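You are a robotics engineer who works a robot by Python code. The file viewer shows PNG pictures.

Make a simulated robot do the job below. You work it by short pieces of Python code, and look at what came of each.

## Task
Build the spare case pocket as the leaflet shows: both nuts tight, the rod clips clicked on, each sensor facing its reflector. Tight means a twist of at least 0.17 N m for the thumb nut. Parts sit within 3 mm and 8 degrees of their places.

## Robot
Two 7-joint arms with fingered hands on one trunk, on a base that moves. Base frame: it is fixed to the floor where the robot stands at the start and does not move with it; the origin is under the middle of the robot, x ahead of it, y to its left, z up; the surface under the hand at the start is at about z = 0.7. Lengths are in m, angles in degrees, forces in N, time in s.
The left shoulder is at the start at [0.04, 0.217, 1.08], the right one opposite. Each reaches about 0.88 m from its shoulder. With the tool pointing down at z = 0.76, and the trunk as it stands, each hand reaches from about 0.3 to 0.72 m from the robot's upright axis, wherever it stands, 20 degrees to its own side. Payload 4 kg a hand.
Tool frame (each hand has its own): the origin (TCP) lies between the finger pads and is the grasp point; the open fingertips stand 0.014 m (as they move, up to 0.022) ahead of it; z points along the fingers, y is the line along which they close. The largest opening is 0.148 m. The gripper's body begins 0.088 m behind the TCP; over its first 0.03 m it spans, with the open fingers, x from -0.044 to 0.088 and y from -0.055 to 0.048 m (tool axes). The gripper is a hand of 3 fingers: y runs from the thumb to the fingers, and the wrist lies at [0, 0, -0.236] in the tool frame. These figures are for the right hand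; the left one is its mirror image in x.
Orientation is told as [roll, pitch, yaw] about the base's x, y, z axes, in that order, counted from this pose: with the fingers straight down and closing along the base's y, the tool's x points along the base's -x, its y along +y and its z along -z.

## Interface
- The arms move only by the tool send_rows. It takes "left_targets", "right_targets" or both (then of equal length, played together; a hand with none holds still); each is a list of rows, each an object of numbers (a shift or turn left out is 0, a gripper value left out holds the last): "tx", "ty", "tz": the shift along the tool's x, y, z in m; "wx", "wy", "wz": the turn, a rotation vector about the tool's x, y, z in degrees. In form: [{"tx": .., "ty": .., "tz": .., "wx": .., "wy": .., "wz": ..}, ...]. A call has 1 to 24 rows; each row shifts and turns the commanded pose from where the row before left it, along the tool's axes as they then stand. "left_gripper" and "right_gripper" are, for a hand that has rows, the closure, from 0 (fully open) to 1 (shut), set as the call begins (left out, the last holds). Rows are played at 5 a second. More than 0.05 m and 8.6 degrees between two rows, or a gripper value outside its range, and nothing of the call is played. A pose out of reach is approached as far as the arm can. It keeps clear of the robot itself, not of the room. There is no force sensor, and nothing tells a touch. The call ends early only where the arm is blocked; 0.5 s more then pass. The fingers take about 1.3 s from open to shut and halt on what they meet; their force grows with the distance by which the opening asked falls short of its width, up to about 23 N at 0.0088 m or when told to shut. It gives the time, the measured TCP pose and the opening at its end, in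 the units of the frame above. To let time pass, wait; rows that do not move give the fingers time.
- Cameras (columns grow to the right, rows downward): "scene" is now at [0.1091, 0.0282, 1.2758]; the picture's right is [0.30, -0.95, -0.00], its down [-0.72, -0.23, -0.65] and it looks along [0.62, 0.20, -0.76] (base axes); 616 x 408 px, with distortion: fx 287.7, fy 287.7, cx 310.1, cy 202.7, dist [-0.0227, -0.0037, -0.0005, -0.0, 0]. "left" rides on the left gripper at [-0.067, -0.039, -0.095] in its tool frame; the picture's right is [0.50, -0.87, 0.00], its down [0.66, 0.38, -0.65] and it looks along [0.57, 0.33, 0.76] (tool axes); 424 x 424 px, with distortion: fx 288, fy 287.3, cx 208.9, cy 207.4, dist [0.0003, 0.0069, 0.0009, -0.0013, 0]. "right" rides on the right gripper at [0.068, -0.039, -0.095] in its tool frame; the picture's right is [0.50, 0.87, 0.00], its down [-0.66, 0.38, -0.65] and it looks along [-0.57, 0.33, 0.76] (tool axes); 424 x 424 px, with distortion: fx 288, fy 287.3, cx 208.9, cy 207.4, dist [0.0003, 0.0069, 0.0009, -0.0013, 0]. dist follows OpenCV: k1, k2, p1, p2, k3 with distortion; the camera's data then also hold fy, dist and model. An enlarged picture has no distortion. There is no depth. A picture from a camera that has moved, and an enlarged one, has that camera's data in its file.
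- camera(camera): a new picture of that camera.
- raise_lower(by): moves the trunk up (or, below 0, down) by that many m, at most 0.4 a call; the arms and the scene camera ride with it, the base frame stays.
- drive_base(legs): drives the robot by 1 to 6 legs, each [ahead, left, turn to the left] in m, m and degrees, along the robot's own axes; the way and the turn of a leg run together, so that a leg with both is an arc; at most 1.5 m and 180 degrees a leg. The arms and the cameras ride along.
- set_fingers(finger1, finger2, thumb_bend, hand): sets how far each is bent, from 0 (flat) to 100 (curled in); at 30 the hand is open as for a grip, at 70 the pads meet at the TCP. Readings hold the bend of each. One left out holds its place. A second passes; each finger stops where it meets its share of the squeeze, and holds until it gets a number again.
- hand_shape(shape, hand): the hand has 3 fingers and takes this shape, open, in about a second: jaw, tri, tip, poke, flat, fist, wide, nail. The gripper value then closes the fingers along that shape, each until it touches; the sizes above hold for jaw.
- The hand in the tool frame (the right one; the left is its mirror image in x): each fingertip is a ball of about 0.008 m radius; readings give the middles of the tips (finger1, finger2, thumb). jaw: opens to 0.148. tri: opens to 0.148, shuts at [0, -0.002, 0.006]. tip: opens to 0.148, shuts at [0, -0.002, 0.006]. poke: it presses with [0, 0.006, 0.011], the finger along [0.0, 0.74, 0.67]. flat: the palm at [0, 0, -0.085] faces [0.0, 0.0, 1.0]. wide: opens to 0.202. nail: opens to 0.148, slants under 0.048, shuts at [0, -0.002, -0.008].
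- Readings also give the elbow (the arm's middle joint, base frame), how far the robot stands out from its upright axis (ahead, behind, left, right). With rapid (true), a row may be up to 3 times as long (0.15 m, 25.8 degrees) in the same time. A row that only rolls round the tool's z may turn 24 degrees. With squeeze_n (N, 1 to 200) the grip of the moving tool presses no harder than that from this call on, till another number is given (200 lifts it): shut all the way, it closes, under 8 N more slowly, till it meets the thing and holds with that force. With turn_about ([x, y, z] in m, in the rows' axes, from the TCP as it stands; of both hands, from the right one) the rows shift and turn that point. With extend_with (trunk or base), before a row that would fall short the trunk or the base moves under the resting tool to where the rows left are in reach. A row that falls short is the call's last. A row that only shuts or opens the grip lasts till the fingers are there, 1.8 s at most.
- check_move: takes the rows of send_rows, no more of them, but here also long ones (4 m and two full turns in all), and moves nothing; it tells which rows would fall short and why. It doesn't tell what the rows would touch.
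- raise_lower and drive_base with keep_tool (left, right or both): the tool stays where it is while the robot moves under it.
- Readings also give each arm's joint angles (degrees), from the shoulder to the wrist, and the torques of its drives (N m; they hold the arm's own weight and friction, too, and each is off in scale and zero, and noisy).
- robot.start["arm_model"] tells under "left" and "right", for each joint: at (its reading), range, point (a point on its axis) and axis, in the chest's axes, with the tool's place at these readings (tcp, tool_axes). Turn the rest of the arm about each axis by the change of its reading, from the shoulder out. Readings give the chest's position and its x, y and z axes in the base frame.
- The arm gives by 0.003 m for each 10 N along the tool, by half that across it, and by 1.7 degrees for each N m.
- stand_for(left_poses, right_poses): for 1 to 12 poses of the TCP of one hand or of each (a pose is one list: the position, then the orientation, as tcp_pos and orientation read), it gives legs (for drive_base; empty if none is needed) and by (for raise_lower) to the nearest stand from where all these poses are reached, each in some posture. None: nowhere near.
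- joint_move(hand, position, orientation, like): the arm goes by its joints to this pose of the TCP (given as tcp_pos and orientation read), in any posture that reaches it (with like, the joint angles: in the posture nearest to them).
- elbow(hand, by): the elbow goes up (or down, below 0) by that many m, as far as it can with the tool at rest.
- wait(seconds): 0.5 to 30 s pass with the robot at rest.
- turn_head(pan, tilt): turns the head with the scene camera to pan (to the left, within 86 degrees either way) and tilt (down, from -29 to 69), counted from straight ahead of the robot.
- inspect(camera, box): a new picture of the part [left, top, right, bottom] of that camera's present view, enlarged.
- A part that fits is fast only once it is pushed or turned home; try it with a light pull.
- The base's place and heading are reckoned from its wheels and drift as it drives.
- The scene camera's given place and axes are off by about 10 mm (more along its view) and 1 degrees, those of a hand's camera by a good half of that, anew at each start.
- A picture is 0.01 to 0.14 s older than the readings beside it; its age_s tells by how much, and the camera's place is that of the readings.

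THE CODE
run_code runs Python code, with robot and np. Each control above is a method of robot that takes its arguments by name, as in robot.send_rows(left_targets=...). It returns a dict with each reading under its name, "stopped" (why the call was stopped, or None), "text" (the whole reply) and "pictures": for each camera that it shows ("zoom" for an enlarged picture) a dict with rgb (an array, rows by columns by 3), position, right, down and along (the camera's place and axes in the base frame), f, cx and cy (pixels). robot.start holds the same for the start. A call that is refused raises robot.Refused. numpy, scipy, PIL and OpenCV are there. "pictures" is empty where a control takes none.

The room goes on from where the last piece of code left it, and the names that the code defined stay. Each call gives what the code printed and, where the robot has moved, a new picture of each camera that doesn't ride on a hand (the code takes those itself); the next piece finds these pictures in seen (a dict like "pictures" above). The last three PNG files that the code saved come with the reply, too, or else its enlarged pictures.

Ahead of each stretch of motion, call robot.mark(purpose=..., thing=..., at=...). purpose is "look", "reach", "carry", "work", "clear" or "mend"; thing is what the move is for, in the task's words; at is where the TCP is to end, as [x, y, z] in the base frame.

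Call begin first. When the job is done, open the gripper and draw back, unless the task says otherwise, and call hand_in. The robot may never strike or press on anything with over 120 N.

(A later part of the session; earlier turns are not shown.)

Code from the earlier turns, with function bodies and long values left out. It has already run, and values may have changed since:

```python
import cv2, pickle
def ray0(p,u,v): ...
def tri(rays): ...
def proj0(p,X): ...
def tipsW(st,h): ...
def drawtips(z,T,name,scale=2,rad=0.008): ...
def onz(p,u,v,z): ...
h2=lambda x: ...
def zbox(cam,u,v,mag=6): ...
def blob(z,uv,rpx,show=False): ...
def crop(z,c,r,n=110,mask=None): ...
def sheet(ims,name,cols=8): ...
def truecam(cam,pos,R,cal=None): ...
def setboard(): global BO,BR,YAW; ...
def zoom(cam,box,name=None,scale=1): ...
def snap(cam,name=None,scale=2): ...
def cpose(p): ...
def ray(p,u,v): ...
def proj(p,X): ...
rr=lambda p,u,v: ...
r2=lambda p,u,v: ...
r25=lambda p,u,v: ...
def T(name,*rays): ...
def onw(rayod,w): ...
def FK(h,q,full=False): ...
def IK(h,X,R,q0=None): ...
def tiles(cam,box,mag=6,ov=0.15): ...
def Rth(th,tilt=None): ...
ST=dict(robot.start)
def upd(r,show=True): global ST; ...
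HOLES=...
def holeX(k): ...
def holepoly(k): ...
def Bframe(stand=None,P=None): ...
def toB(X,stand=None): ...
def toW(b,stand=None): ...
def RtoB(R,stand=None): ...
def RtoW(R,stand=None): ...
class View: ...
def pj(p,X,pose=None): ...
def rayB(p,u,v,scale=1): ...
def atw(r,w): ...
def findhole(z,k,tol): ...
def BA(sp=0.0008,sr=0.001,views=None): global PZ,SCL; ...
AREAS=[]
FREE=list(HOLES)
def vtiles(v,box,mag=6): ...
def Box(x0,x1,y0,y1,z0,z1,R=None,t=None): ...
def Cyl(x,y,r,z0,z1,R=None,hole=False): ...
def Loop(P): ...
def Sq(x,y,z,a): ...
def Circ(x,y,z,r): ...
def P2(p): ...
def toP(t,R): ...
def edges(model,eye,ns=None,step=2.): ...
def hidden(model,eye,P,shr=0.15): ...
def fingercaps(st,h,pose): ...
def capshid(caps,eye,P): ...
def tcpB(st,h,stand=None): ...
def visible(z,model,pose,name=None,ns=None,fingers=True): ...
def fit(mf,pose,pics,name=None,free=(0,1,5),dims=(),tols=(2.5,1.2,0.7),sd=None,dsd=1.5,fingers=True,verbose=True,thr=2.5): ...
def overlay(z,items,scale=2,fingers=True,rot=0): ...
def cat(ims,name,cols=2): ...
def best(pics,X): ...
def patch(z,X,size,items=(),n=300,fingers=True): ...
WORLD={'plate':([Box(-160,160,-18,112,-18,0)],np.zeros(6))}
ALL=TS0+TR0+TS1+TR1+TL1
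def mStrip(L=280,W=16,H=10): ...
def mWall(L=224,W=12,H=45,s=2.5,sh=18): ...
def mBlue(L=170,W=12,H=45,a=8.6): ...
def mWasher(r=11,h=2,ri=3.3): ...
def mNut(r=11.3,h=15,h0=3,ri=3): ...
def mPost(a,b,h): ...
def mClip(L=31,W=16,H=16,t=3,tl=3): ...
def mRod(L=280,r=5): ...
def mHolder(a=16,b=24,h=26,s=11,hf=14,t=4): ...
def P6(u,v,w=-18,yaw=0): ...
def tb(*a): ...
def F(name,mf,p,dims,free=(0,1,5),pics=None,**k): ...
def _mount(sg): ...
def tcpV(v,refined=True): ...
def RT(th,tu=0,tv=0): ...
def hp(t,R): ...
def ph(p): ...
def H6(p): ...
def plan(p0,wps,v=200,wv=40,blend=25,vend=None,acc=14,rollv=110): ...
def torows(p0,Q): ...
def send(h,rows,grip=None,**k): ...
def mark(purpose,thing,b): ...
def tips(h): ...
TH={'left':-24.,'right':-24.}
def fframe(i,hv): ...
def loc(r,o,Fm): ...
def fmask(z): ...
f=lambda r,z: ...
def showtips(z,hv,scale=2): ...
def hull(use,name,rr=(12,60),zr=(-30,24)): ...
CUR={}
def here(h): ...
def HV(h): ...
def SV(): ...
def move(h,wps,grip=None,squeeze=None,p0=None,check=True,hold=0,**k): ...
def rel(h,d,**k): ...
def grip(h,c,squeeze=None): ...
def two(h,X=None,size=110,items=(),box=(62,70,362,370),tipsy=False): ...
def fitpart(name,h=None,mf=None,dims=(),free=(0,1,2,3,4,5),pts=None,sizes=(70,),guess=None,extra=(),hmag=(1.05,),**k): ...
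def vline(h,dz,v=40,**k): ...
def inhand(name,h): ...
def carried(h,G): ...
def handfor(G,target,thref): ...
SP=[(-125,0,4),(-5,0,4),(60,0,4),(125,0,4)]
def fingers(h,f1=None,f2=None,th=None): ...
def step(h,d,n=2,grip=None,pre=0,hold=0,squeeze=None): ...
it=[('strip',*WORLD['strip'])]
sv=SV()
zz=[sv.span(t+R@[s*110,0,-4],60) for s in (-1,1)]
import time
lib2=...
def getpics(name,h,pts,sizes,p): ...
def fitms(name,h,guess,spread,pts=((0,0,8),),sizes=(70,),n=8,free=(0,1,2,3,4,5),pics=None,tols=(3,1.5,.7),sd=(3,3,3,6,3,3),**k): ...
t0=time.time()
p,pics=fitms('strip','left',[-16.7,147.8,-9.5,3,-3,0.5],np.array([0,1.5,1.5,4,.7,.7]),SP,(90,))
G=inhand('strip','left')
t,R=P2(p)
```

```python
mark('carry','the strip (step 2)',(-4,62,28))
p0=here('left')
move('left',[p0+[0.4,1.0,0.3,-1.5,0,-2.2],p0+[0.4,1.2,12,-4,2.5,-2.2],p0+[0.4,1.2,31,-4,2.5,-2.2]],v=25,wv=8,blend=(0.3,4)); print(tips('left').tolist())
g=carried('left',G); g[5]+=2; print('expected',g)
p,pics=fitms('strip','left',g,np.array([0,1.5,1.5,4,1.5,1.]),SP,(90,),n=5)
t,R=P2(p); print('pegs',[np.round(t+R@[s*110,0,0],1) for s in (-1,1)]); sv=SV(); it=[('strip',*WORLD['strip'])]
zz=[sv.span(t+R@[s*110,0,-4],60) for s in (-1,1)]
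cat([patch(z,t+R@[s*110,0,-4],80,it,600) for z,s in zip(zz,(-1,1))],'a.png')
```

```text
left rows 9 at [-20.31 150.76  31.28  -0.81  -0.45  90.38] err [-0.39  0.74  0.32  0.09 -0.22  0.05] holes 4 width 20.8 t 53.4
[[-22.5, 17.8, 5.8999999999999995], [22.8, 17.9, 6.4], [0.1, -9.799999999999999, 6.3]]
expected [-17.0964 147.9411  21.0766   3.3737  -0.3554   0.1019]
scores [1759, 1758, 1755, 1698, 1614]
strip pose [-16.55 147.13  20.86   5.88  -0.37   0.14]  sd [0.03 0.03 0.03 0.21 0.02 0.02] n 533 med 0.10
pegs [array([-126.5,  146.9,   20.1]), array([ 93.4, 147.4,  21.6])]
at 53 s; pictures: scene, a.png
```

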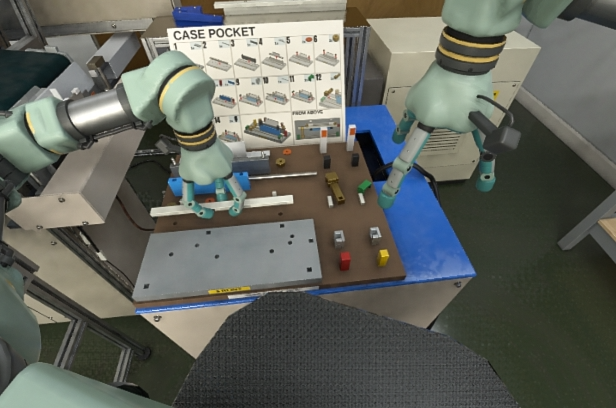

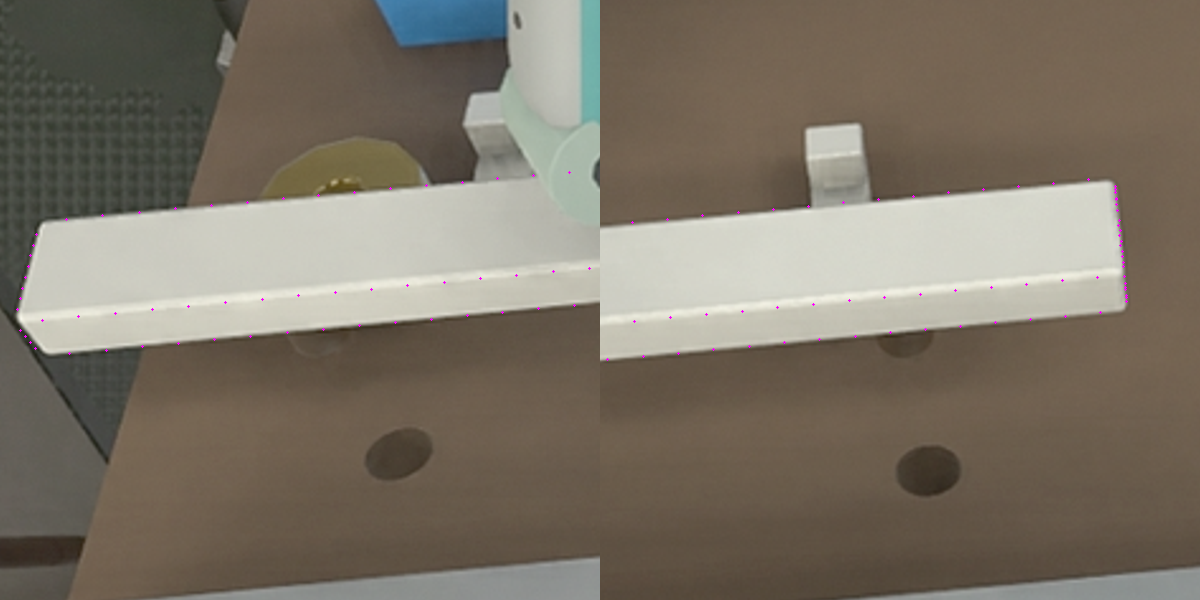

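```python
G=inhand('strip','left'); tgt=handfor(G,[0,60,16,0,0,0],90); print(tgt)
move('left',[tgt+[0,0,4,0,0,0],tgt],v=120,blend=6); print(tips('left').tolist())
FREE=[k for k in FREE if k not in('rS1','rS2')]
g=carried('left',G); print('expected',g)
p,pics=fitms('strip','left',g,np.array([0,1,1,3,.5,.5]),SP,(90,),n=3)
def pegview(name,pegs,L=12.5,size=50):
    t,R=P2(WORLD[name][1]); sv=SV(); it=[(name,*WORLD[name])]; ims=[]
    for q in pegs:
        X=t+R@np.array(q,float); print('peg root',np.round(X,2),'tip',np.round(X-R[:,2]*L,2)); ims.append(patch(sv.span(X-[0,0,6],60),X-[0,0,6],size,it,600))
    cat(ims,'a.png')
pegview('strip',[(-110,0,0),(110,0,0)])
```

```text
[-3.6821 64.6834 26.0145 -6.6857 -0.0618 90.2644]
left rows 6 at [-3.82 65.19 26.88 -6.72  0.23 90.41] err [-0.14  0.5   0.86 -0.03  0.29  0.15] holes 2 width 20.8 t 54.9
[[-22.9, 18.5, 5.8], [23.099999999999998, 18.1, 7.1000000000000005], [0.1, -9.799999999999999, 6.3]]
expected [-0.1846 60.505  16.8433 -0.0311  0.3111  0.1303]
scores [1482, 1480, 1479]
strip pose [ 0.31 60.08 16.21 -0.49  0.28  0.2 ]  sd [0.04 0.03 0.03 0.22 0.02 0.02] n 459 med 0.09
peg root [-109.68   59.7    16.75] tip [-109.74   59.59    4.25]
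peg root [110.31  60.47  15.68] tip [110.25  60.36   3.18]
at 55 s; pictures: scene, a.png
```

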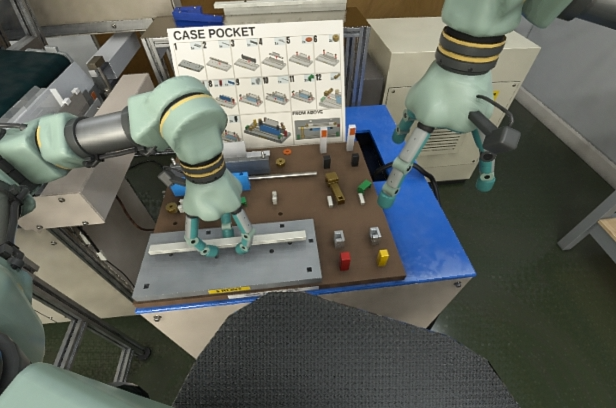

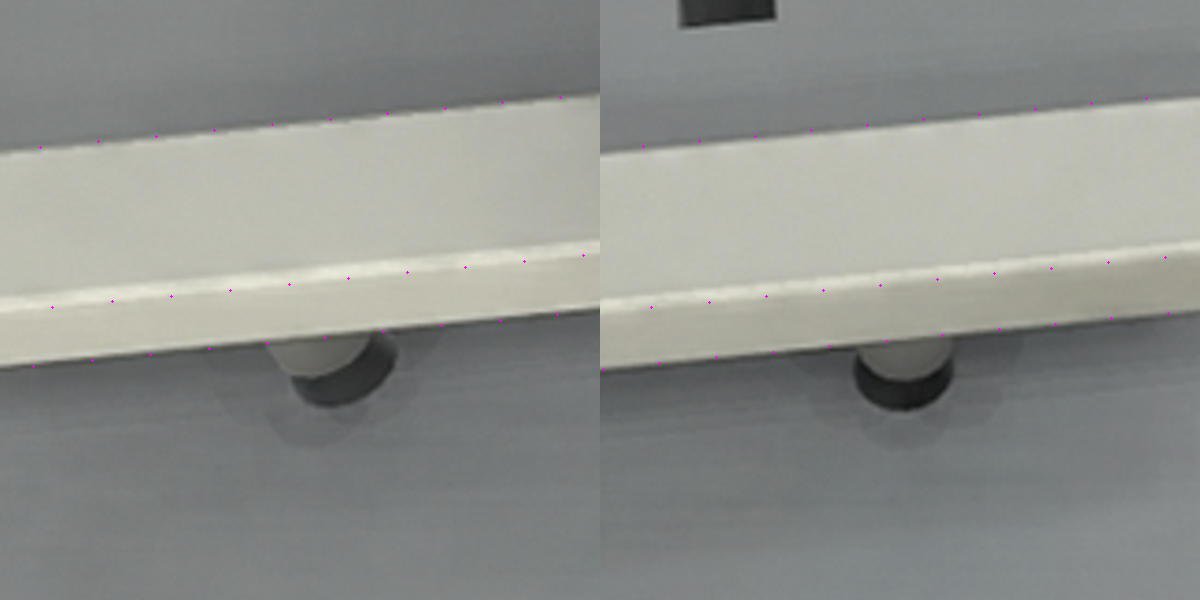

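```python
G=inhand('strip','left'); mark('carry','the strip (step 2)',(-4,65,17))
move('left',[handfor(G,[0,60,13.5,0,0,0],90),handfor(G,[0,60,6,0,0,0],90)],v=12,blend=1); print(tips('left').tolist())
g=carried('left',G); print('expected',g)
p,pics=fitms('strip','left',g,np.array([0,1,1,3,.5,.5]),SP,(90,),n=3)
pegview('strip',[(-110,0,0),(110,0,0)])
```

```text
left rows 5 at [-3.91 64.08 17.59 -6.37 -0.49 89.88] err [ 0.26 -0.94  0.9  -0.14 -0.47 -0.31] holes 2 width 20.8 t 56.2
[[-22.9, 18.5, 5.8], [23.2, 18.0, 6.3], [0.1, -9.799999999999999, 6.3]]
expected [ 0.326  59.0091  6.949  -0.1424 -0.5013 -0.286 ]
scores [1689, 1687, 1056]
strip pose [-0.35 59.17  8.   -0.28 -2.47 -0.42]  sd [0.03 0.03 0.03 0.21 0.02 0.02] n 509 med 0.11
peg root [-110.24   59.96    3.25] tip [-109.7    59.9    -9.24]
peg root [109.55  58.38  12.74] tip [110.09  58.32   0.25]
at 56 s; pictures: scene, a.png
```

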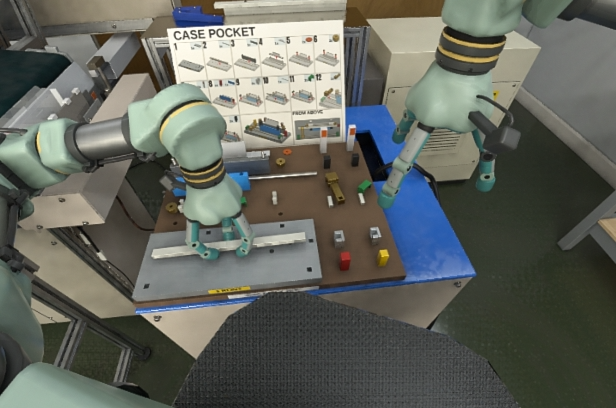

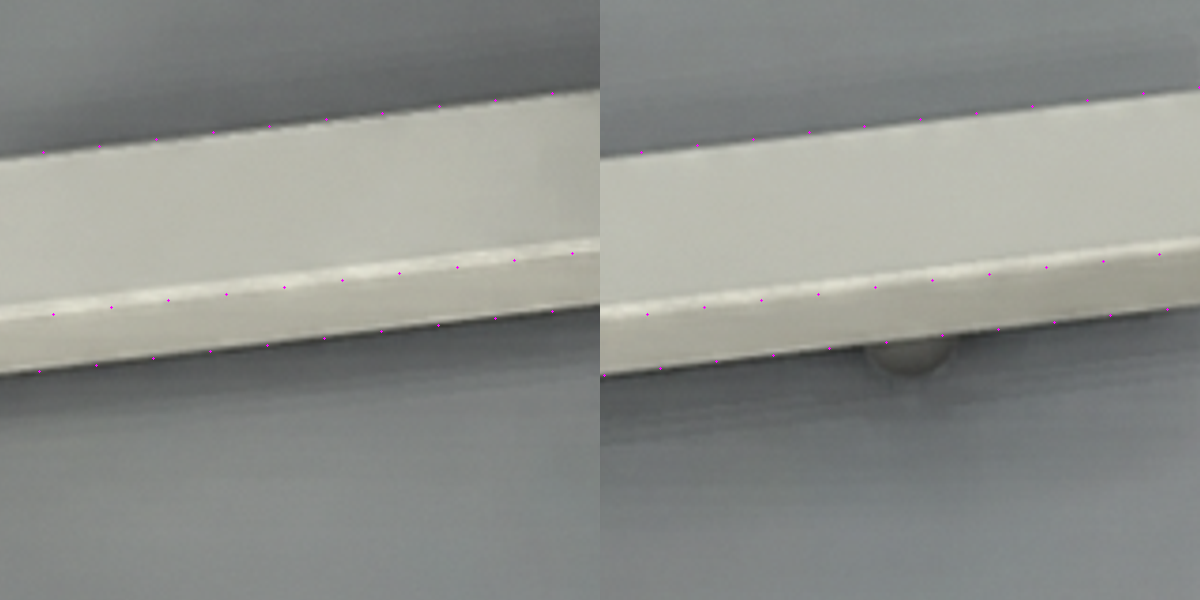

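```python
step('left',(0.1,1.3,0,0,0,0.6),n=2)
g=WORLD['strip'][1]+[0,0.8,-0.8,0,1.2,0.4]
p,pics=fitms('strip','left',g,np.array([0,.7,1,2,1.2,.3]),SP,(90,),n=5)
pegview('strip',[(-110,0,0),(110,0,0)])
```

```text
left step [0.1 1.3 0.  0.  0.  0.6] at [-3.7  64.68 17.27 -6.42 -0.15 90.38] moved [ 0.21  0.6  -0.31 -0.05  0.34  0.5 ] width 20.8 t 56.9
scores [1642, 1604, 1356, 1068, 1061]
strip pose [-0.38 59.36  7.93  0.01 -2.48 -0.36]  sd [0.03 0.03 0.04 0.21 0.02 0.02] n 508 med 0.12
peg root [-110.28   60.05    3.17] tip [-109.74   60.06   -9.32]
peg root [109.51  58.67  12.7 ] tip [110.05  58.68   0.21]
at 57 s; pictures: scene, a.png
```

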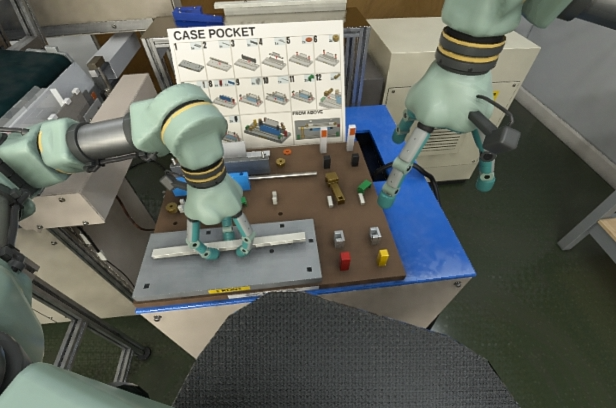

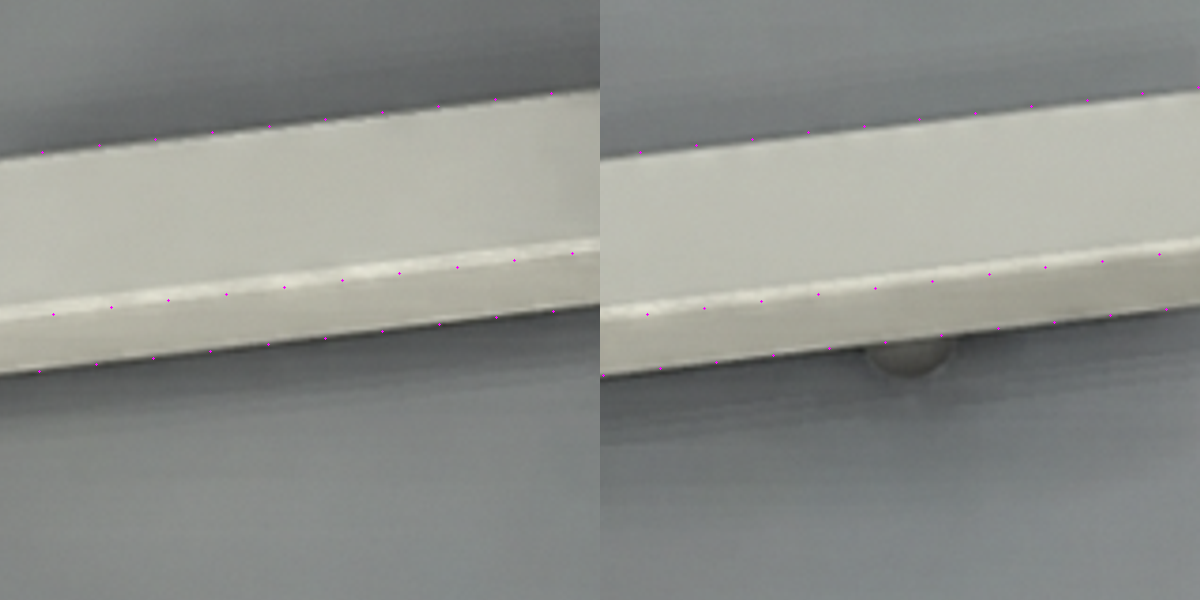

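```python
step('left',(0,0.2,0.2,0,-2.4,0),n=2)
g=WORLD['strip'][1]+[0,0.5,0,0,0,0.3]
p,pics=fitms('strip','left',g,np.array([0,.7,1,2,1,.3]),SP,(90,),n=4)
pegview('strip',[(-110,0,0),(110,0,0)])
```

```text
left step [ 0.   0.2  0.2  0.  -2.4  0. ] at [-4.04 65.54 17.14 -6.35 -2.28 90.8 ] moved [-0.34  0.87 -0.14  0.06 -2.13  0.41] width 20.5 t 57.6
scores [1713, 1712, 1710, 1709]
strip pose [-0.31 60.41  7.71  0.14 -1.93 -0.01]  sd [0.03 0.03 0.04 0.21 0.02 0.02] n 531 med 0.13
peg root [-110.25   60.43    4.02] tip [-109.83   60.46   -8.47]
peg root [109.63  60.39  11.41] tip [110.05  60.42  -1.08]
at 58 s; pictures: scene, a.png
```

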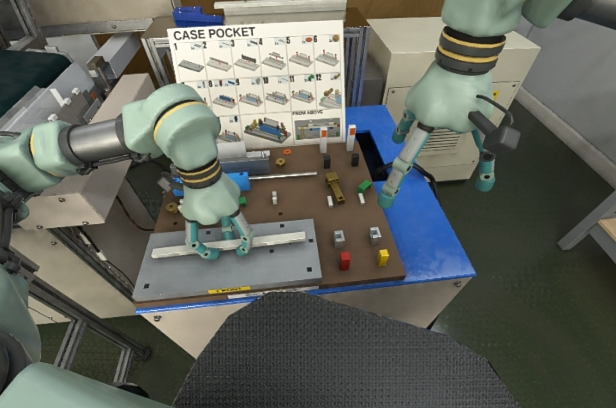

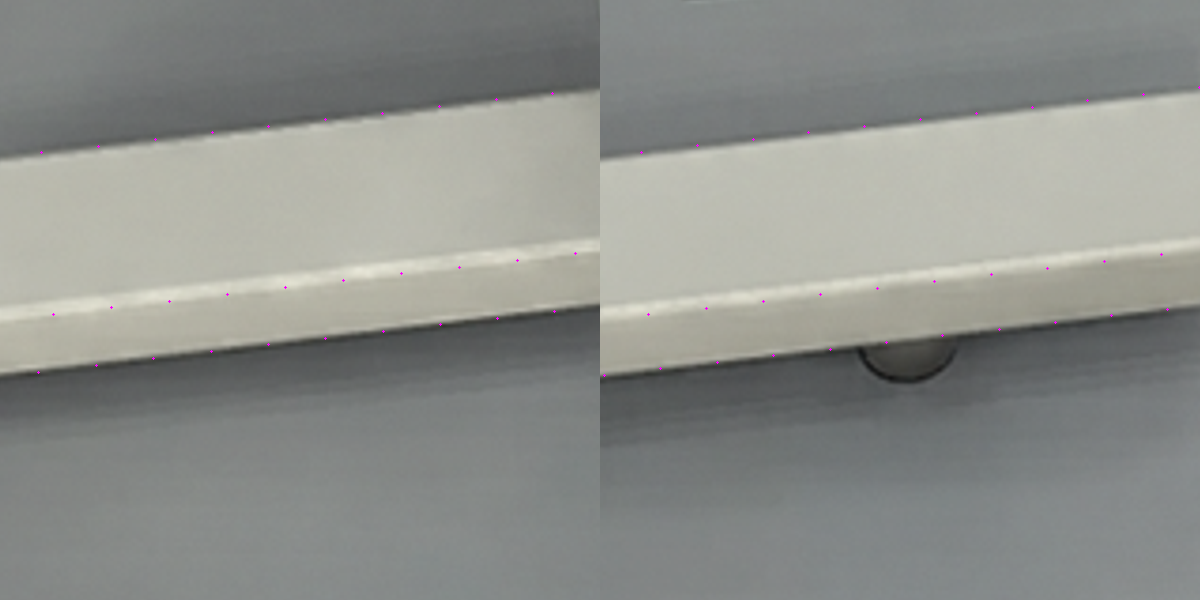

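```python
step('left',(0.1,-0.2,-0.3,0,2.6,-0.2),n=2)
g=WORLD['strip'][1]+[0,-0.2,-0.4,0,2,0]
p,pics=fitms('strip','left',g,np.array([0,.3,.5,1,1,.1]),SP,(90,),n=3)
if abs(p[4])<1.2:
    send('left',[{}]*3,0.72)
    p,pics=fitms('strip','left',[0,60,2,0,0,0],np.array([0,.3,3,1,1,.1]),SP,(90,),n=5)
pegview('strip',[(-110,0,0),(110,0,0)])
```

```text
left step [ 0.1 -0.2 -0.3  0.   2.6 -0.2] at [-3.74 65.7  17.39 -6.21 -0.3  90.31] moved [ 0.3   0.16  0.25  0.15  1.98 -0.48] width 21.0 t 58.3
scores [1647, 1637, 1350]
strip pose [-0.31 60.36  7.8   0.83 -2.08  0.1 ]  sd [0.03 0.03 0.04 0.21 0.02 0.02] n 500 med 0.10
peg root [-110.23   60.21    3.81] tip [-109.78   60.39   -8.68]
peg root [109.62  60.52  11.79] tip [110.07  60.7   -0.7 ]
at 58 s; pictures: scene, a.png
```

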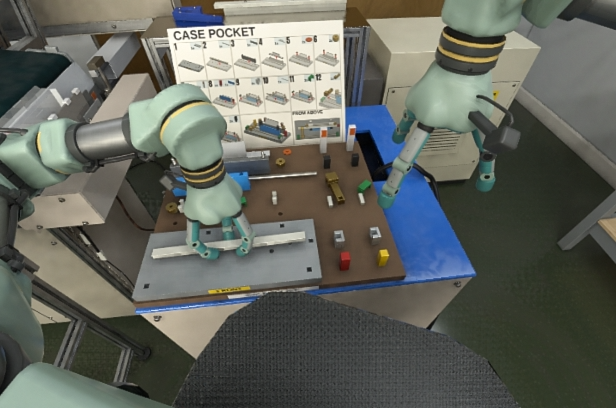

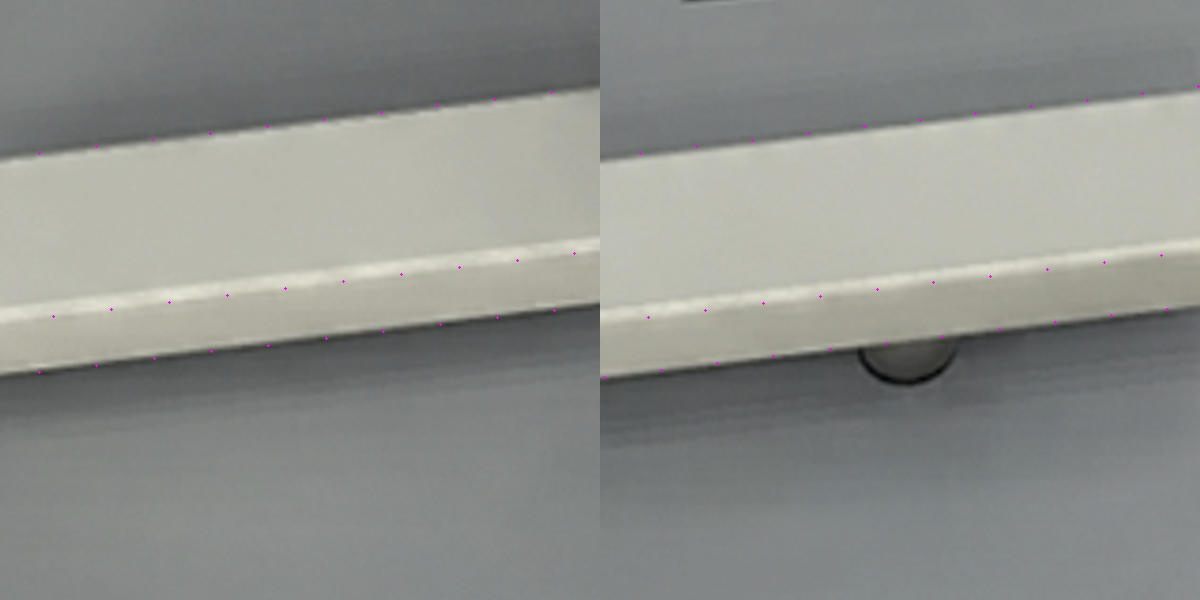

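```python
step('left',(0,-0.7,-0.3,0,0.8,-0.4),n=2)
g=WORLD['strip'][1]+[0,-0.2,-0.4,0,1,0]
p,pics=fitms('strip','left',g,np.array([0,.3,.5,1,1.5,.1]),SP,(90,),n=4)
pegview('strip',[(-110,0,0),(110,0,0)])
```

```text
left step [ 0.  -0.7 -0.3  0.   0.8 -0.4] at [-3.47 65.49 17.44 -6.04  0.63 90.37] moved [ 0.27 -0.22  0.05  0.16  0.92  0.06] width 21.1 t 58.9
scores [1524, 1523, 1523, 1522]
strip pose [-0.06 60.21  7.57  0.96 -0.33  0.07]  sd [0.04 0.03 0.04 0.21 0.02 0.02] n 467 med 0.10
peg root [-110.06   60.08    6.94] tip [-109.99   60.29   -5.56]
peg root [109.94  60.35   8.2 ] tip [110.01  60.56  -4.29]
at 59 s; pictures: scene, a.png
```

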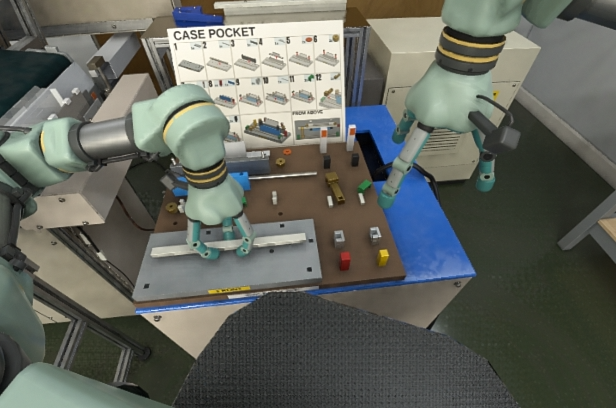

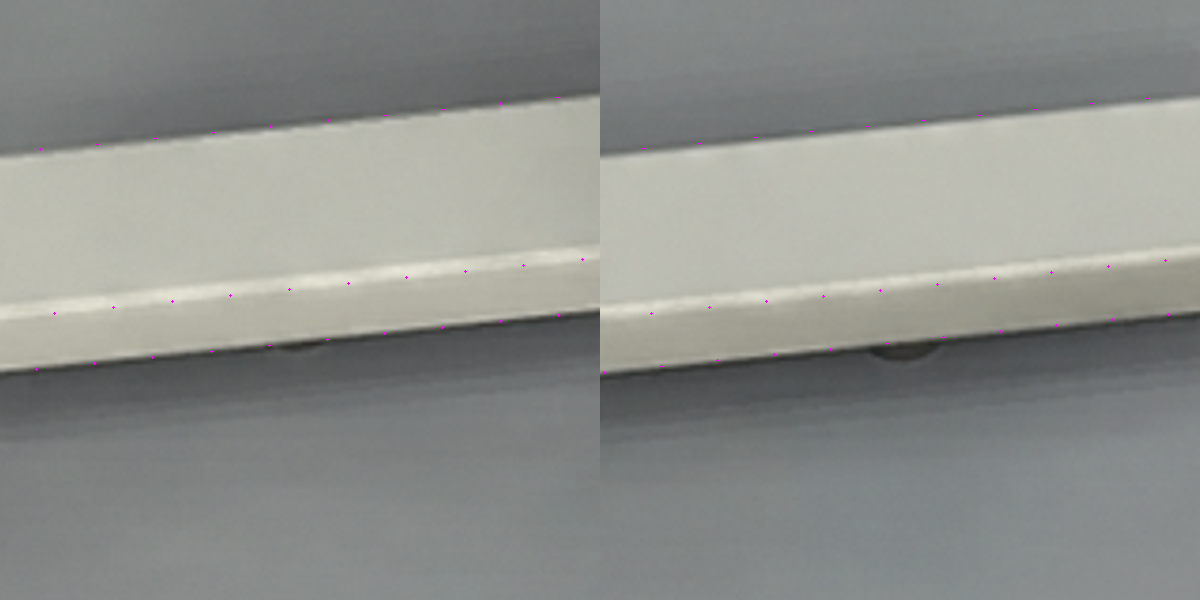

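```python
mark('clear','the strip (step 2)',(-3,62,32))
p0=here('left'); send('left',[{}]*2+torows(p0,plan(p0,[p0+[0,-1.5,6,1,0,0],(-3,61,32,90)],v=50,blend=3)),0.58)
print(here('left'))
p,pics=fitms('strip','left',[0,60,3,0,0,0],np.array([0,.3,3,1,1,.1]),SP,(90,),n=5)
pegview('strip',[(-110,0,0),(110,0,0)])
```

```text
[-3.1282 60.6957 30.0683 -0.2925 -0.0547 89.659 ]
scores [1700, 1700, 1699, 1697, 1690]
strip pose [-0.05 59.94  0.29 -0.12 -0.14 -0.09]  sd [0.04 0.03 0.04 0.21 0.02 0.02] n 563 med 0.12
peg root [-110.05   60.12    0.02] tip [-110.02   60.1   -12.48]
peg root [109.95  59.77   0.57] tip [109.98  59.74 -11.93]
at 61 s; pictures: scene, a.png
```

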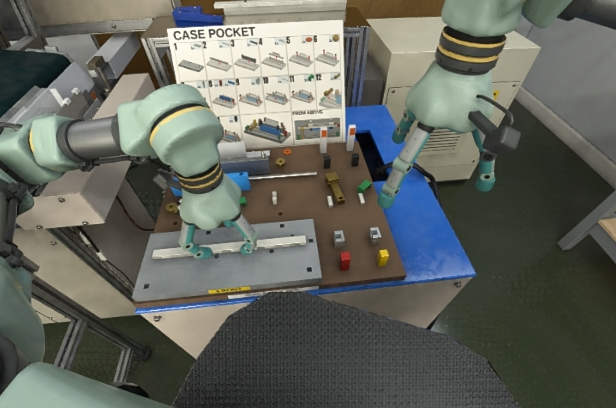

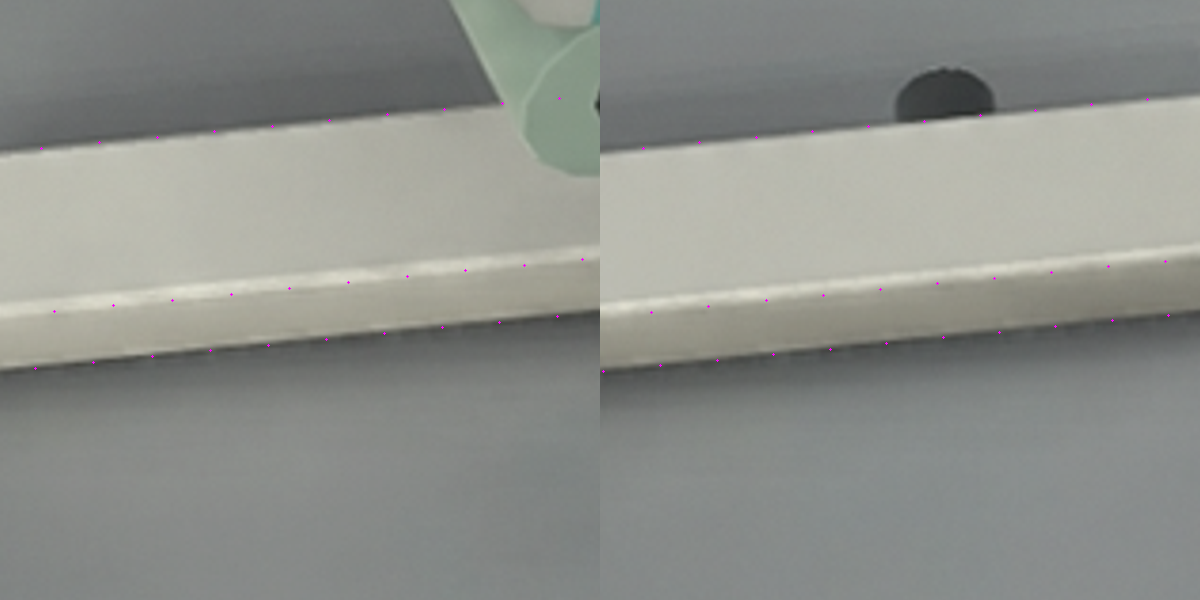

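```python
mark('work','press the strip home (step 2)',(10,58,18))
move('left',[(10,58,30,90),(10,58,17.5,90)],grip=1.0,squeeze=200,v=18,blend=4,hold=1); print(tips('left').tolist())
p,pics=fitms('strip','left',[0,60,0.3,0,0,0],np.array([0,.3,.5,1,.2,.1]),SP,(90,),n=2)
zs,zh=two('left',tipsy=True)
```

```text
left rows 9 at [11.56 56.62 19.15  0.1  -0.08 90.11] err [ 1.56 -1.38  1.65  0.1  -0.08  0.11] holes 1 width 13.5 t 63.5
[[-15.299999999999999, 9.700000000000001, 7.0], [13.299999999999999, 9.9, 8.4], [-0.1, -17.1, 6.8]]
scores [1269, 1267]
strip pose [-0.38 60.44  0.22 -0.66 -0.08 -0.05]  sd [0.05 0.04 0.04 0.24 0.02 0.02] n 417 med 0.15
at 63 s; pictures: scene, a.png, b.png
```

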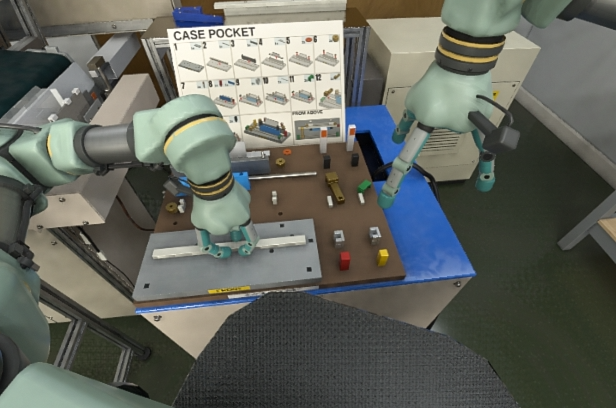

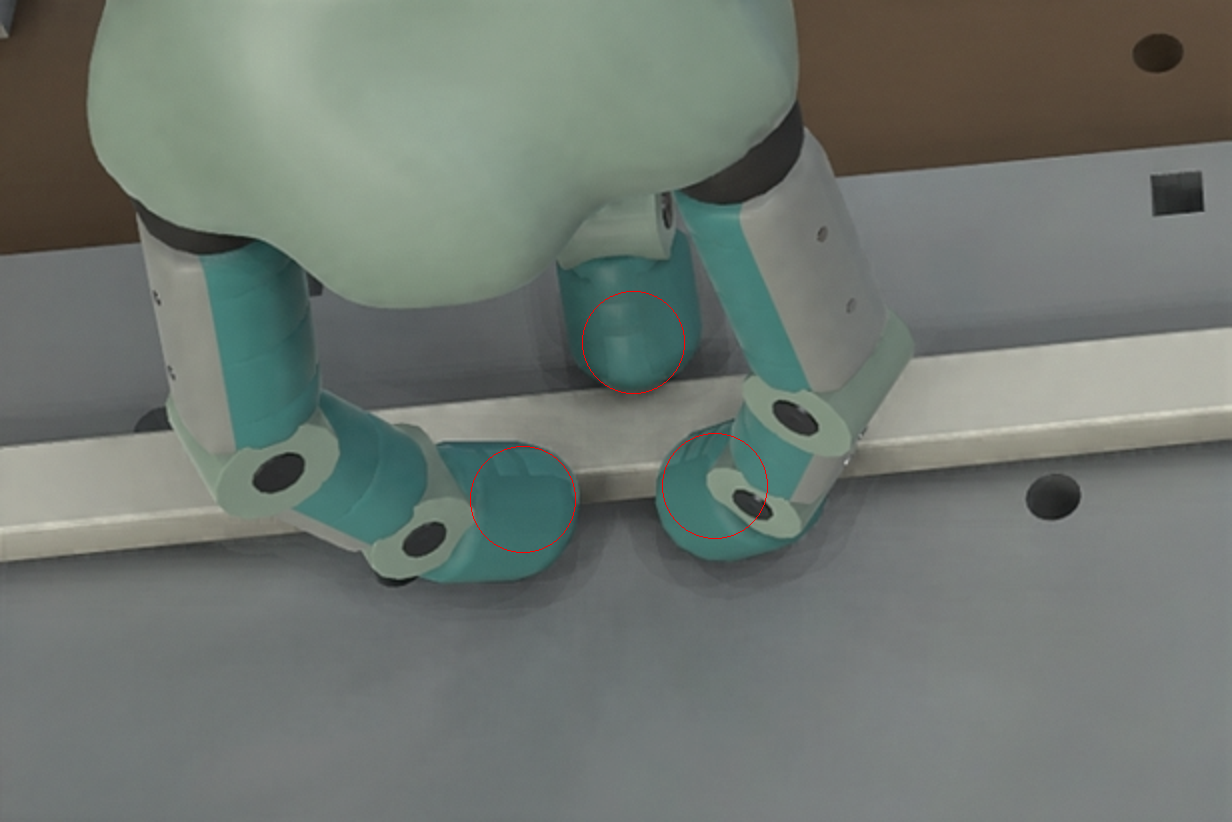

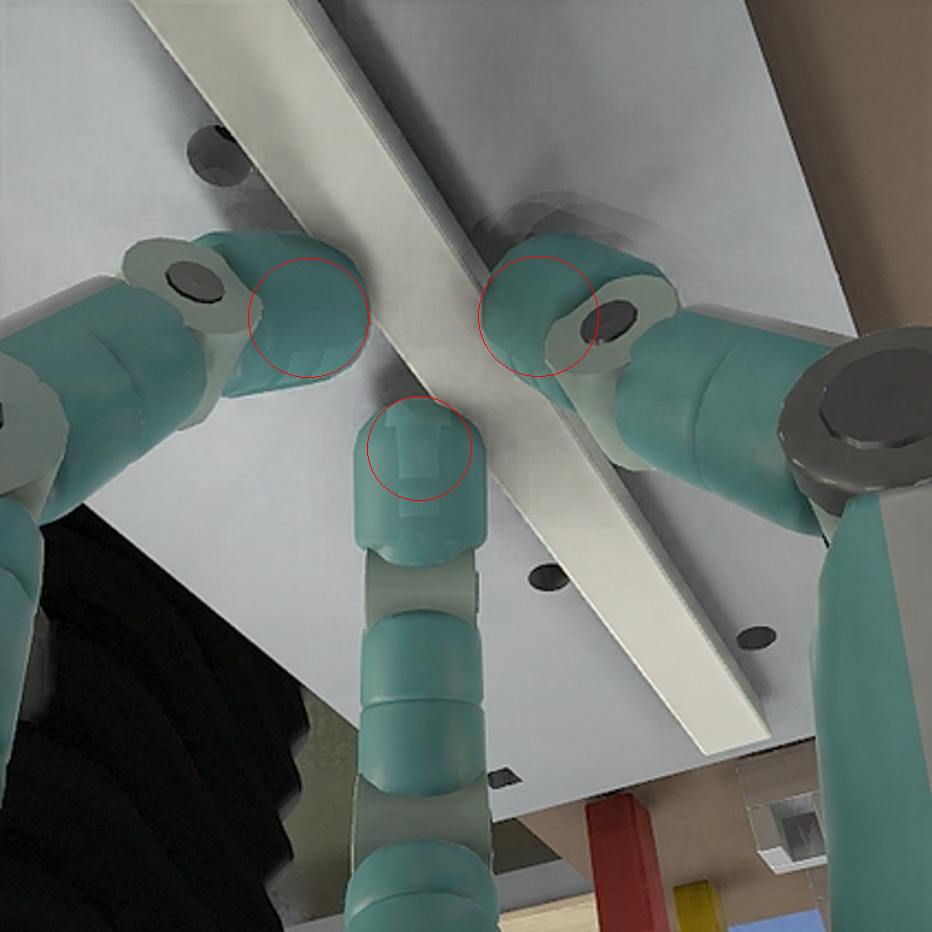

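```python
lib2=lib2.replace("def Box(x0,x1,y0,y1,z0,z1,R=None,t=None): return dict(k='b',","def Box(x0,x1,y0,y1,z0,z1,R=None,t=None,r=0.): return dict(k='b',r=r,")
lib2=lib2.replace("a=lo.copy();a[o1]=s1[o1];a[o2]=s2[o2];b=a.copy();b[ax]=hi[ax];seg(a,b,g)",
"""a=lo.copy();a[o1]=s1[o1];a[o2]=s2[o2]
                        if g.get('r',0)>0:
                            r=g['r']; n1=-1. if s1 is lo else 1.; n2=-1. if s2 is lo else 1.; e=(eye-g['t'])@g['R']-a; e1,e2=e[o1]*n1,e[o2]*n2; L=np.hypot(e1,e2)
                            c1,c2=((-e2/L,e1/L) if e1>0 else (e2/L,-e1/L)) if e1*e2<0 else (.7071,.7071)
                            a[o1]+=n1*r*(c1-1); a[o2]+=n2*r*(c2-1)
                        b=a.copy();b[ax]=hi[ax];seg(a,b,g,1.2+g.get('r',0))""")
lib2=lib2.replace("            t1=(g['lo']+shr-e)/D;t2=(g['hi']-shr-e)/D;","            s_=shr+0.32*g.get('r',0); t1=(g['lo']+s_-e)/D;t2=(g['hi']-s_-e)/D;")
exec(lib2)
lib5=r'''
def collect(z,model,pose,name,tol,thr=3.):
    W,Tn,N,vis,uv,ids=visible(z,model,pose,name)
    if vis.sum()<3: return None
    if 'g' not in z: z['g']=cv2.GaussianBlur(np.sqrt(z['rgb'].astype(np.float32)+4)*16,(0,0),1.0)
    o,Rc=z['view'].pose(); I=np.where(vis)[0]; ppm=z['f']/((W[I]-o)@Rc)[:,2]
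    tg=pj(z,W[I]+Tn[I]*.2)-uv[I]; ln=np.linalg.norm(tg,axis=1); tg/=ln[:,None]+1e-9; nr=np.c_[-tg[:,1],tg[:,0]]
    K=int(max(3,np.ceil(tol*np.median(ppm)*2)))+2; s=np.arange(-K,K+1)*.5; prof=0
    for a in (-2,-1,0,1,2):
        Q=uv[I][:,None]+s[None,:,None]*nr[:,None]+a*tg[:,None]
        prof=prof+cv2.remap(z['g'],Q[...,0].astype(np.float32),Q[...,1].astype(np.float32),cv2.INTER_LINEAR,borderMode=cv2.BORDER_REPLICATE)/5
    G=np.linalg.norm(prof[:,2:]-prof[:,:-2],axis=2); ss=s[1:-1]
    pk=(G[:,1:-1]>=G[:,2:])&(G[:,1:-1]>=G[:,:-2]); sc=np.where(pk,np.sqrt(G[:,1:-1])*np.exp(-.5*(ss[1:-1]/(K*.4))**2)*(G[:,1:-1]>thr),0); j=sc.argmax(1)+1; r_=np.arange(len(I))
    ok=(sc.max(1)>0)&(ln>0.04*ppm); a,b,c=G[r_,j-1],G[r_,j],G[r_,j+1]; off=ss[j]+.25*(a-c)/np.minimum(a-2*b+c,-1e-6)
    if ok.sum()<2: return None
    cnt=np.bincount(ids[I][ok],minlength=ids.max()+1)[ids[I][ok]]
    wt=np.minimum(1,b[ok]/10)**.5/np.hypot(0.2,0.5/ppm[ok])*np.minimum(1,3/cnt)**.5
    return z,W[I][ok],(uv[I]+off[:,None]*nr)[ok],nr[ok],ppm[ok],wt
def refine(v,names=None,tols=(2.5,1.2,.6),sp=0.0008,sr=0.001,verbose=False):
    """camera pose of a view from holes and from edges of parts that stand still"""
    if not hasattr(v,'tl'):
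        v.tl=[v.zoom([x,y,x+212,y+212]) for x in (0,212) for y in (0,212)] if v.cam!='scene' else []
    pics=v.tl or v.pics
    X=np.array([holeX(k) for k in v.obs]).reshape(-1,3); xy=np.array(list(v.obs.values())).reshape(-1,2)
    for tol in tols:
        D=[c for z in pics for k in (names or STATIC) for c in [collect(z,*WORLD[k],k,tol)] if c]
        if not D: return v
        wt=np.concatenate([d[5] for d in D]); o,R=v.pose(); sg=np.hypot(0.0001,0.04/((X-o)@R)[:,2:])
        def f(d):
            cp=v.pose(d); c=(X-cp[0])@cp[1]
            return np.concatenate([((pj(z,W,cp)-q)*nr).sum(1)/ppm for z,W,q,nr,ppm,_ in D]),((c[:,:2]/c[:,2:]-xy)/sg).ravel()
        d=v.d.copy(); ps=np.array([sp]*3+[sr]*3)
        for it in range(3):
            e,eh=f(d); r0=np.r_[e,eh]; J=np.array([(np.concatenate(f(d+np.eye(6)[i]*1e-5))-r0)/1e-5 for i in range(6)]).T
            w=np.r_[wt/np.sqrt(1+(e/(tol*.35))**2),1/np.sqrt(1+(eh/3)**2)]; Jw=J*w[:,None]; A=Jw.T@Jw+np.diag(1/ps**2)
            d=d-np.linalg.solve(A,Jw.T@(r0*w)+d/ps**2)
        v.d=d
    v.sd=np.sqrt(np.diag(np.linalg.inv(A)))[:3]*1e3; v.ne=len(e)
    if verbose: print('refine',v.cam,'holes',len(v.obs),'edges',len(e),'d',np.round(v.d[:3]*1e3,2),np.round(np.degrees(v.d[3:]),3),'sd',np.round(v.sd,2),'med %.2f'%np.median(np.abs(e)))
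    return v
def here(h):
    v=View(h); key=ST['time']
    if h in CUR and CUR[h][0]==key and np.allclose(CUR[h][1].pos,v.pos,atol=1e-6): v=CUR[h][1]
    else:
        v.holes(tol=3.5,verbose=False); CUR[h]=(key,v)
        if len(v.obs)<5: refine(v)
    p=hp(*tcpV(v)); p[5]+=360*np.round((TH[h]-p[5])/360); TH[h]=p[5]; v.hp=p; return p.copy()
def addhole(k,guess,tol=3):
    HOLES[k]=tuple(guess); sv=SV(); z=sv.span(guess,60); b=findhole(z,k,tol)
    if b is None: print(k,'not found',AREAS[-1]); del HOLES[k]; return
    HOLES[k]=tuple(atw(rayB(z,*b[0]),guess[2])); FREE.append(k); print(k,np.round(HOLES[k],2),AREAS[-1])
'''
exec(lib5)
def mStrip(L=280,W=16,H=8,r=1.): return [Box(-L/2,L/2,-W/2,W/2,0,H,r=r)]
def mWall(L=224,W=12,H=45,s=3,sh=18,r=1.): return [Box(-L/2,L/2,-W/2,W/2,0,H,r=r),Cyl(-100,0,s,H,H+sh),Cyl(100,0,s,H,H+sh)]
def mPost(a,b,h,r=1.3): return [Box(-a/2,a/2,-b/2,b/2,0,h,r=r)]
sv0=WORLD.pop('strip')
print(fit(mStrip,[-15.7,147.4,-18,0,0,0],ALL,'strip',free=(0,1,2,5),dims=[280,16,8,1],dsd=.5)[1])
WORLD['strip']=(mStrip(),np.array([0,60,0,0,0,0.]))
F('wall',mWall,P6(-36,283),[224,12,45,3,17,1],dsd=.7,tols=(1.2,.7,.5))
for k,d in (('red',[16,16,40]),('yellow',[14,14,36]),('refl1',[16,12,70]),('refl2',[16,12,70]),('sens1',[16,14,30]),('sens2',[16,14,30])):
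    F(k,mPost,WORLD[k][1],d+[1.3],dsd=.5,tols=(1.2,.7,.5))
addhole('rT1',(-125.8,147.4,-18)); addhole('rT2',(94.2,147.4,-18))
STATIC=['plate','strip','blue']
v=HV('left'); refine(v,verbose=True); print(here('left'))
```

```text
strip pose [-15.73 147.43 -17.33   0.     0.     0.02] dims [279.84  15.88   7.83   0.09] sd [0.03 0.02 0.06 0.01 0.07 0.05 0.07 0.1 ] n 1368 med 0.06
[279.8402  15.8837   7.8288   0.0899]
wall pose [-35.69 282.46 -18.     0.     0.     0.03] dims [223.96  11.51  45.1    2.84  17.63   0.69] sd [0.03 0.06 0.02 0.08 0.1  0.07 0.03 0.09 0.13] n 1217 med 0.12
red pose [204.25   7.46 -18.     0.     0.     0.8 ] dims [15.99 15.88 40.01  1.51] sd [0.02 0.02 0.16 0.07 0.08 0.07 0.15] n 484 med 0.08
yellow pose [274.18   7.47 -18.     0.     0.    -1.24] dims [14.01 13.77 35.97  1.24] sd [0.02 0.02 0.22 0.08 0.1  0.08 0.16] n 393 med 0.08
refl1 pose [214.28 342.9  -18.     0.     0.    -0.2 ] dims [15.81 11.3  70.24  0.08] sd [0.02 0.11 0.24 0.06 0.22 0.1  0.15] n 827 med 0.11
refl2 pose [284.38 343.14 -18.     0.     0.    -0.53] dims [15.82 11.94 70.34  0.41] sd [0.03 0.13 0.36 0.09 0.29 0.14 0.23] n 416 med 0.09
sens1 pose [214.3  282.98 -18.     0.     0.     0.5 ] dims [15.63 13.58 30.26  0.44] sd [0.02 0.09 0.25 0.05 0.18 0.11 0.17] n 713 med 0.12
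sens2 pose [284.35 283.08 -18.     0.     0.     0.1 ] dims [15.52 13.24 30.06 -0.01] sd [0.02 0.1  0.27 0.06 0.2  0.11 0.18] n 424 med 0.15
rT1 [-125.67  147.33  -18.  ] ('rT1', np.float64(1.061), np.float64(0.95))
rT2 [ 94.27 147.25 -18.  ] ('rT2', np.float64(1.069), np.float64(0.95))
refine left holes 1 edges 150 d [0.55 0.83 0.51] [0.023 0.024 0.072] sd [0.15 0.23 0.2 ] med 0.26
[10.8745 56.7747 19.8135  0.0766 -0.0503 90.1689]
at 63 s; pictures: 1214_zoom.png, 1215_zoom.png, 1216_zoom.png
```

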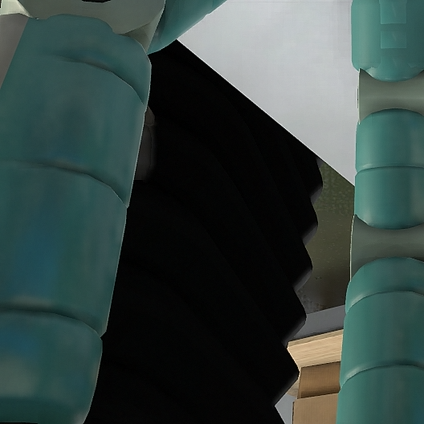

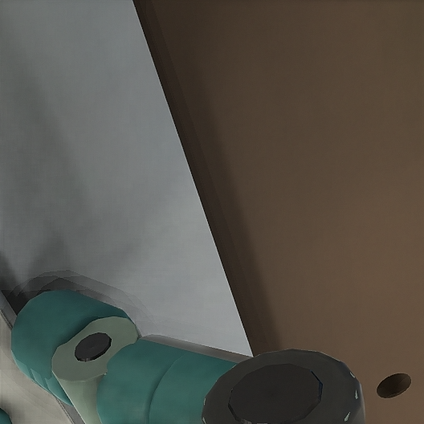

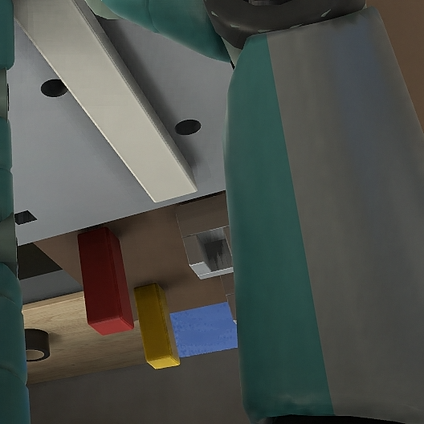

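```python
def mStrip(L=280,W=16,H=8,r=.3): return [Box(-L/2,L/2,-W/2,W/2,0,H,r=r)]
WORLD['strip']=(mStrip(),np.array([0,60,0.2,0,0,0.]))
def mWall(L=224,W=12,H=45,s=3,sh=17.6,r=.8): return [Box(-L/2,L/2,-W/2,W/2,0,H,r=r),Cyl(-100,0,s,H,H+sh),Cyl(100,0,s,H,H+sh)]
WORLD['wall']=(mWall(),WORLD['wall'][1]); del WORLD['washer1']
mark('reach','the rear wall (step 3)',(-35.7,278,21))
p0=here('left')
move('left',[(8,62,72,90),(-35.7,278,72,90),(-35.7,278,50,90)],grip=0.68,blend=(30,18))
WP=[(-100,0,40),(-30,0,35),(50,0,35),(100,0,40)]
p,pics=fitpart('wall','left',pts=WP,sizes=(90,),free=(0,1,2,3,5))
hv=HV('left'); overlay(hv.full,[(k,*WORLD[k]) for k in ('wall','blue','plate','strip')],2).save('a.png')
```

```text
left rows 10 at [-35.89 278.45  47.12   0.07   0.29  89.75] err [-0.19  0.45 -2.88  0.07  0.29 -0.25] holes 3 width 47.3 t 66.1
wall pose [-35.59 281.84 -17.6   -0.42   0.     0.05]  sd [0.02 0.05 0.03 0.06 0.02] n 1030 med 0.19
at 66 s; pictures: scene, a.png
```

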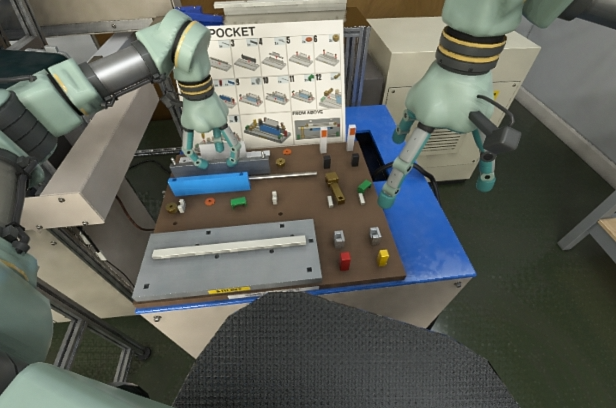

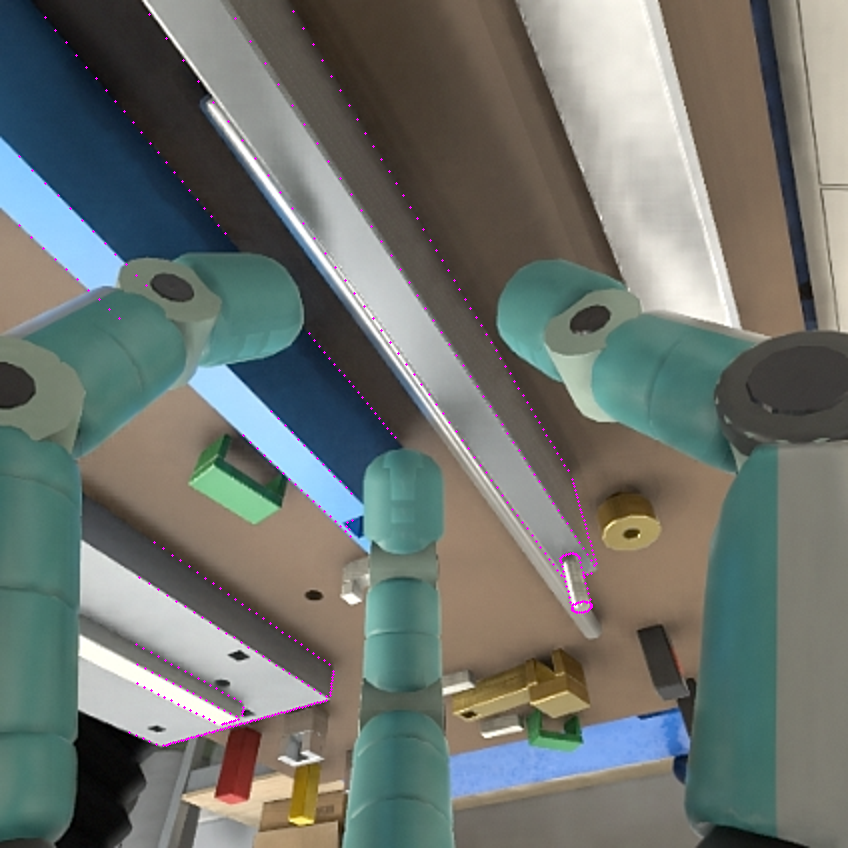

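```python
move('left',[(-35.7,277.8,21,90)],v=60)
send('left',[{}]*5,1.0,squeeze_n=15); print(here('left'),tips('left').tolist(),ST['left_width'],ST['time'])
p,pics=fitpart('wall','left',pts=WP,sizes=(90,))
zs,zh=two('left',tipsy=True)
```

```text
left rows 3 at [-35.39 277.35  22.61  -0.1   -0.1   90.2 ] err [ 0.31 -0.45  1.61 -0.1  -0.1   0.2 ] holes 3 width 47.6 t 67.0
[-35.1083 277.4617  21.1461  -0.0604  -0.1731  90.2364] [[-8.4, 4.4, 2.8], [3.3, 5.1000000000000005, 4.1000000000000005], [0.1, -17.4, 5.6]] 0.0139 70.1
wall pose [-36.22 282.16 -17.49  -1.88   0.15  -0.04]  sd [0.02 0.05 0.03 0.07 0.02 0.02] n 897 med 0.20
at 70 s; pictures: scene, a.png, b.png
```

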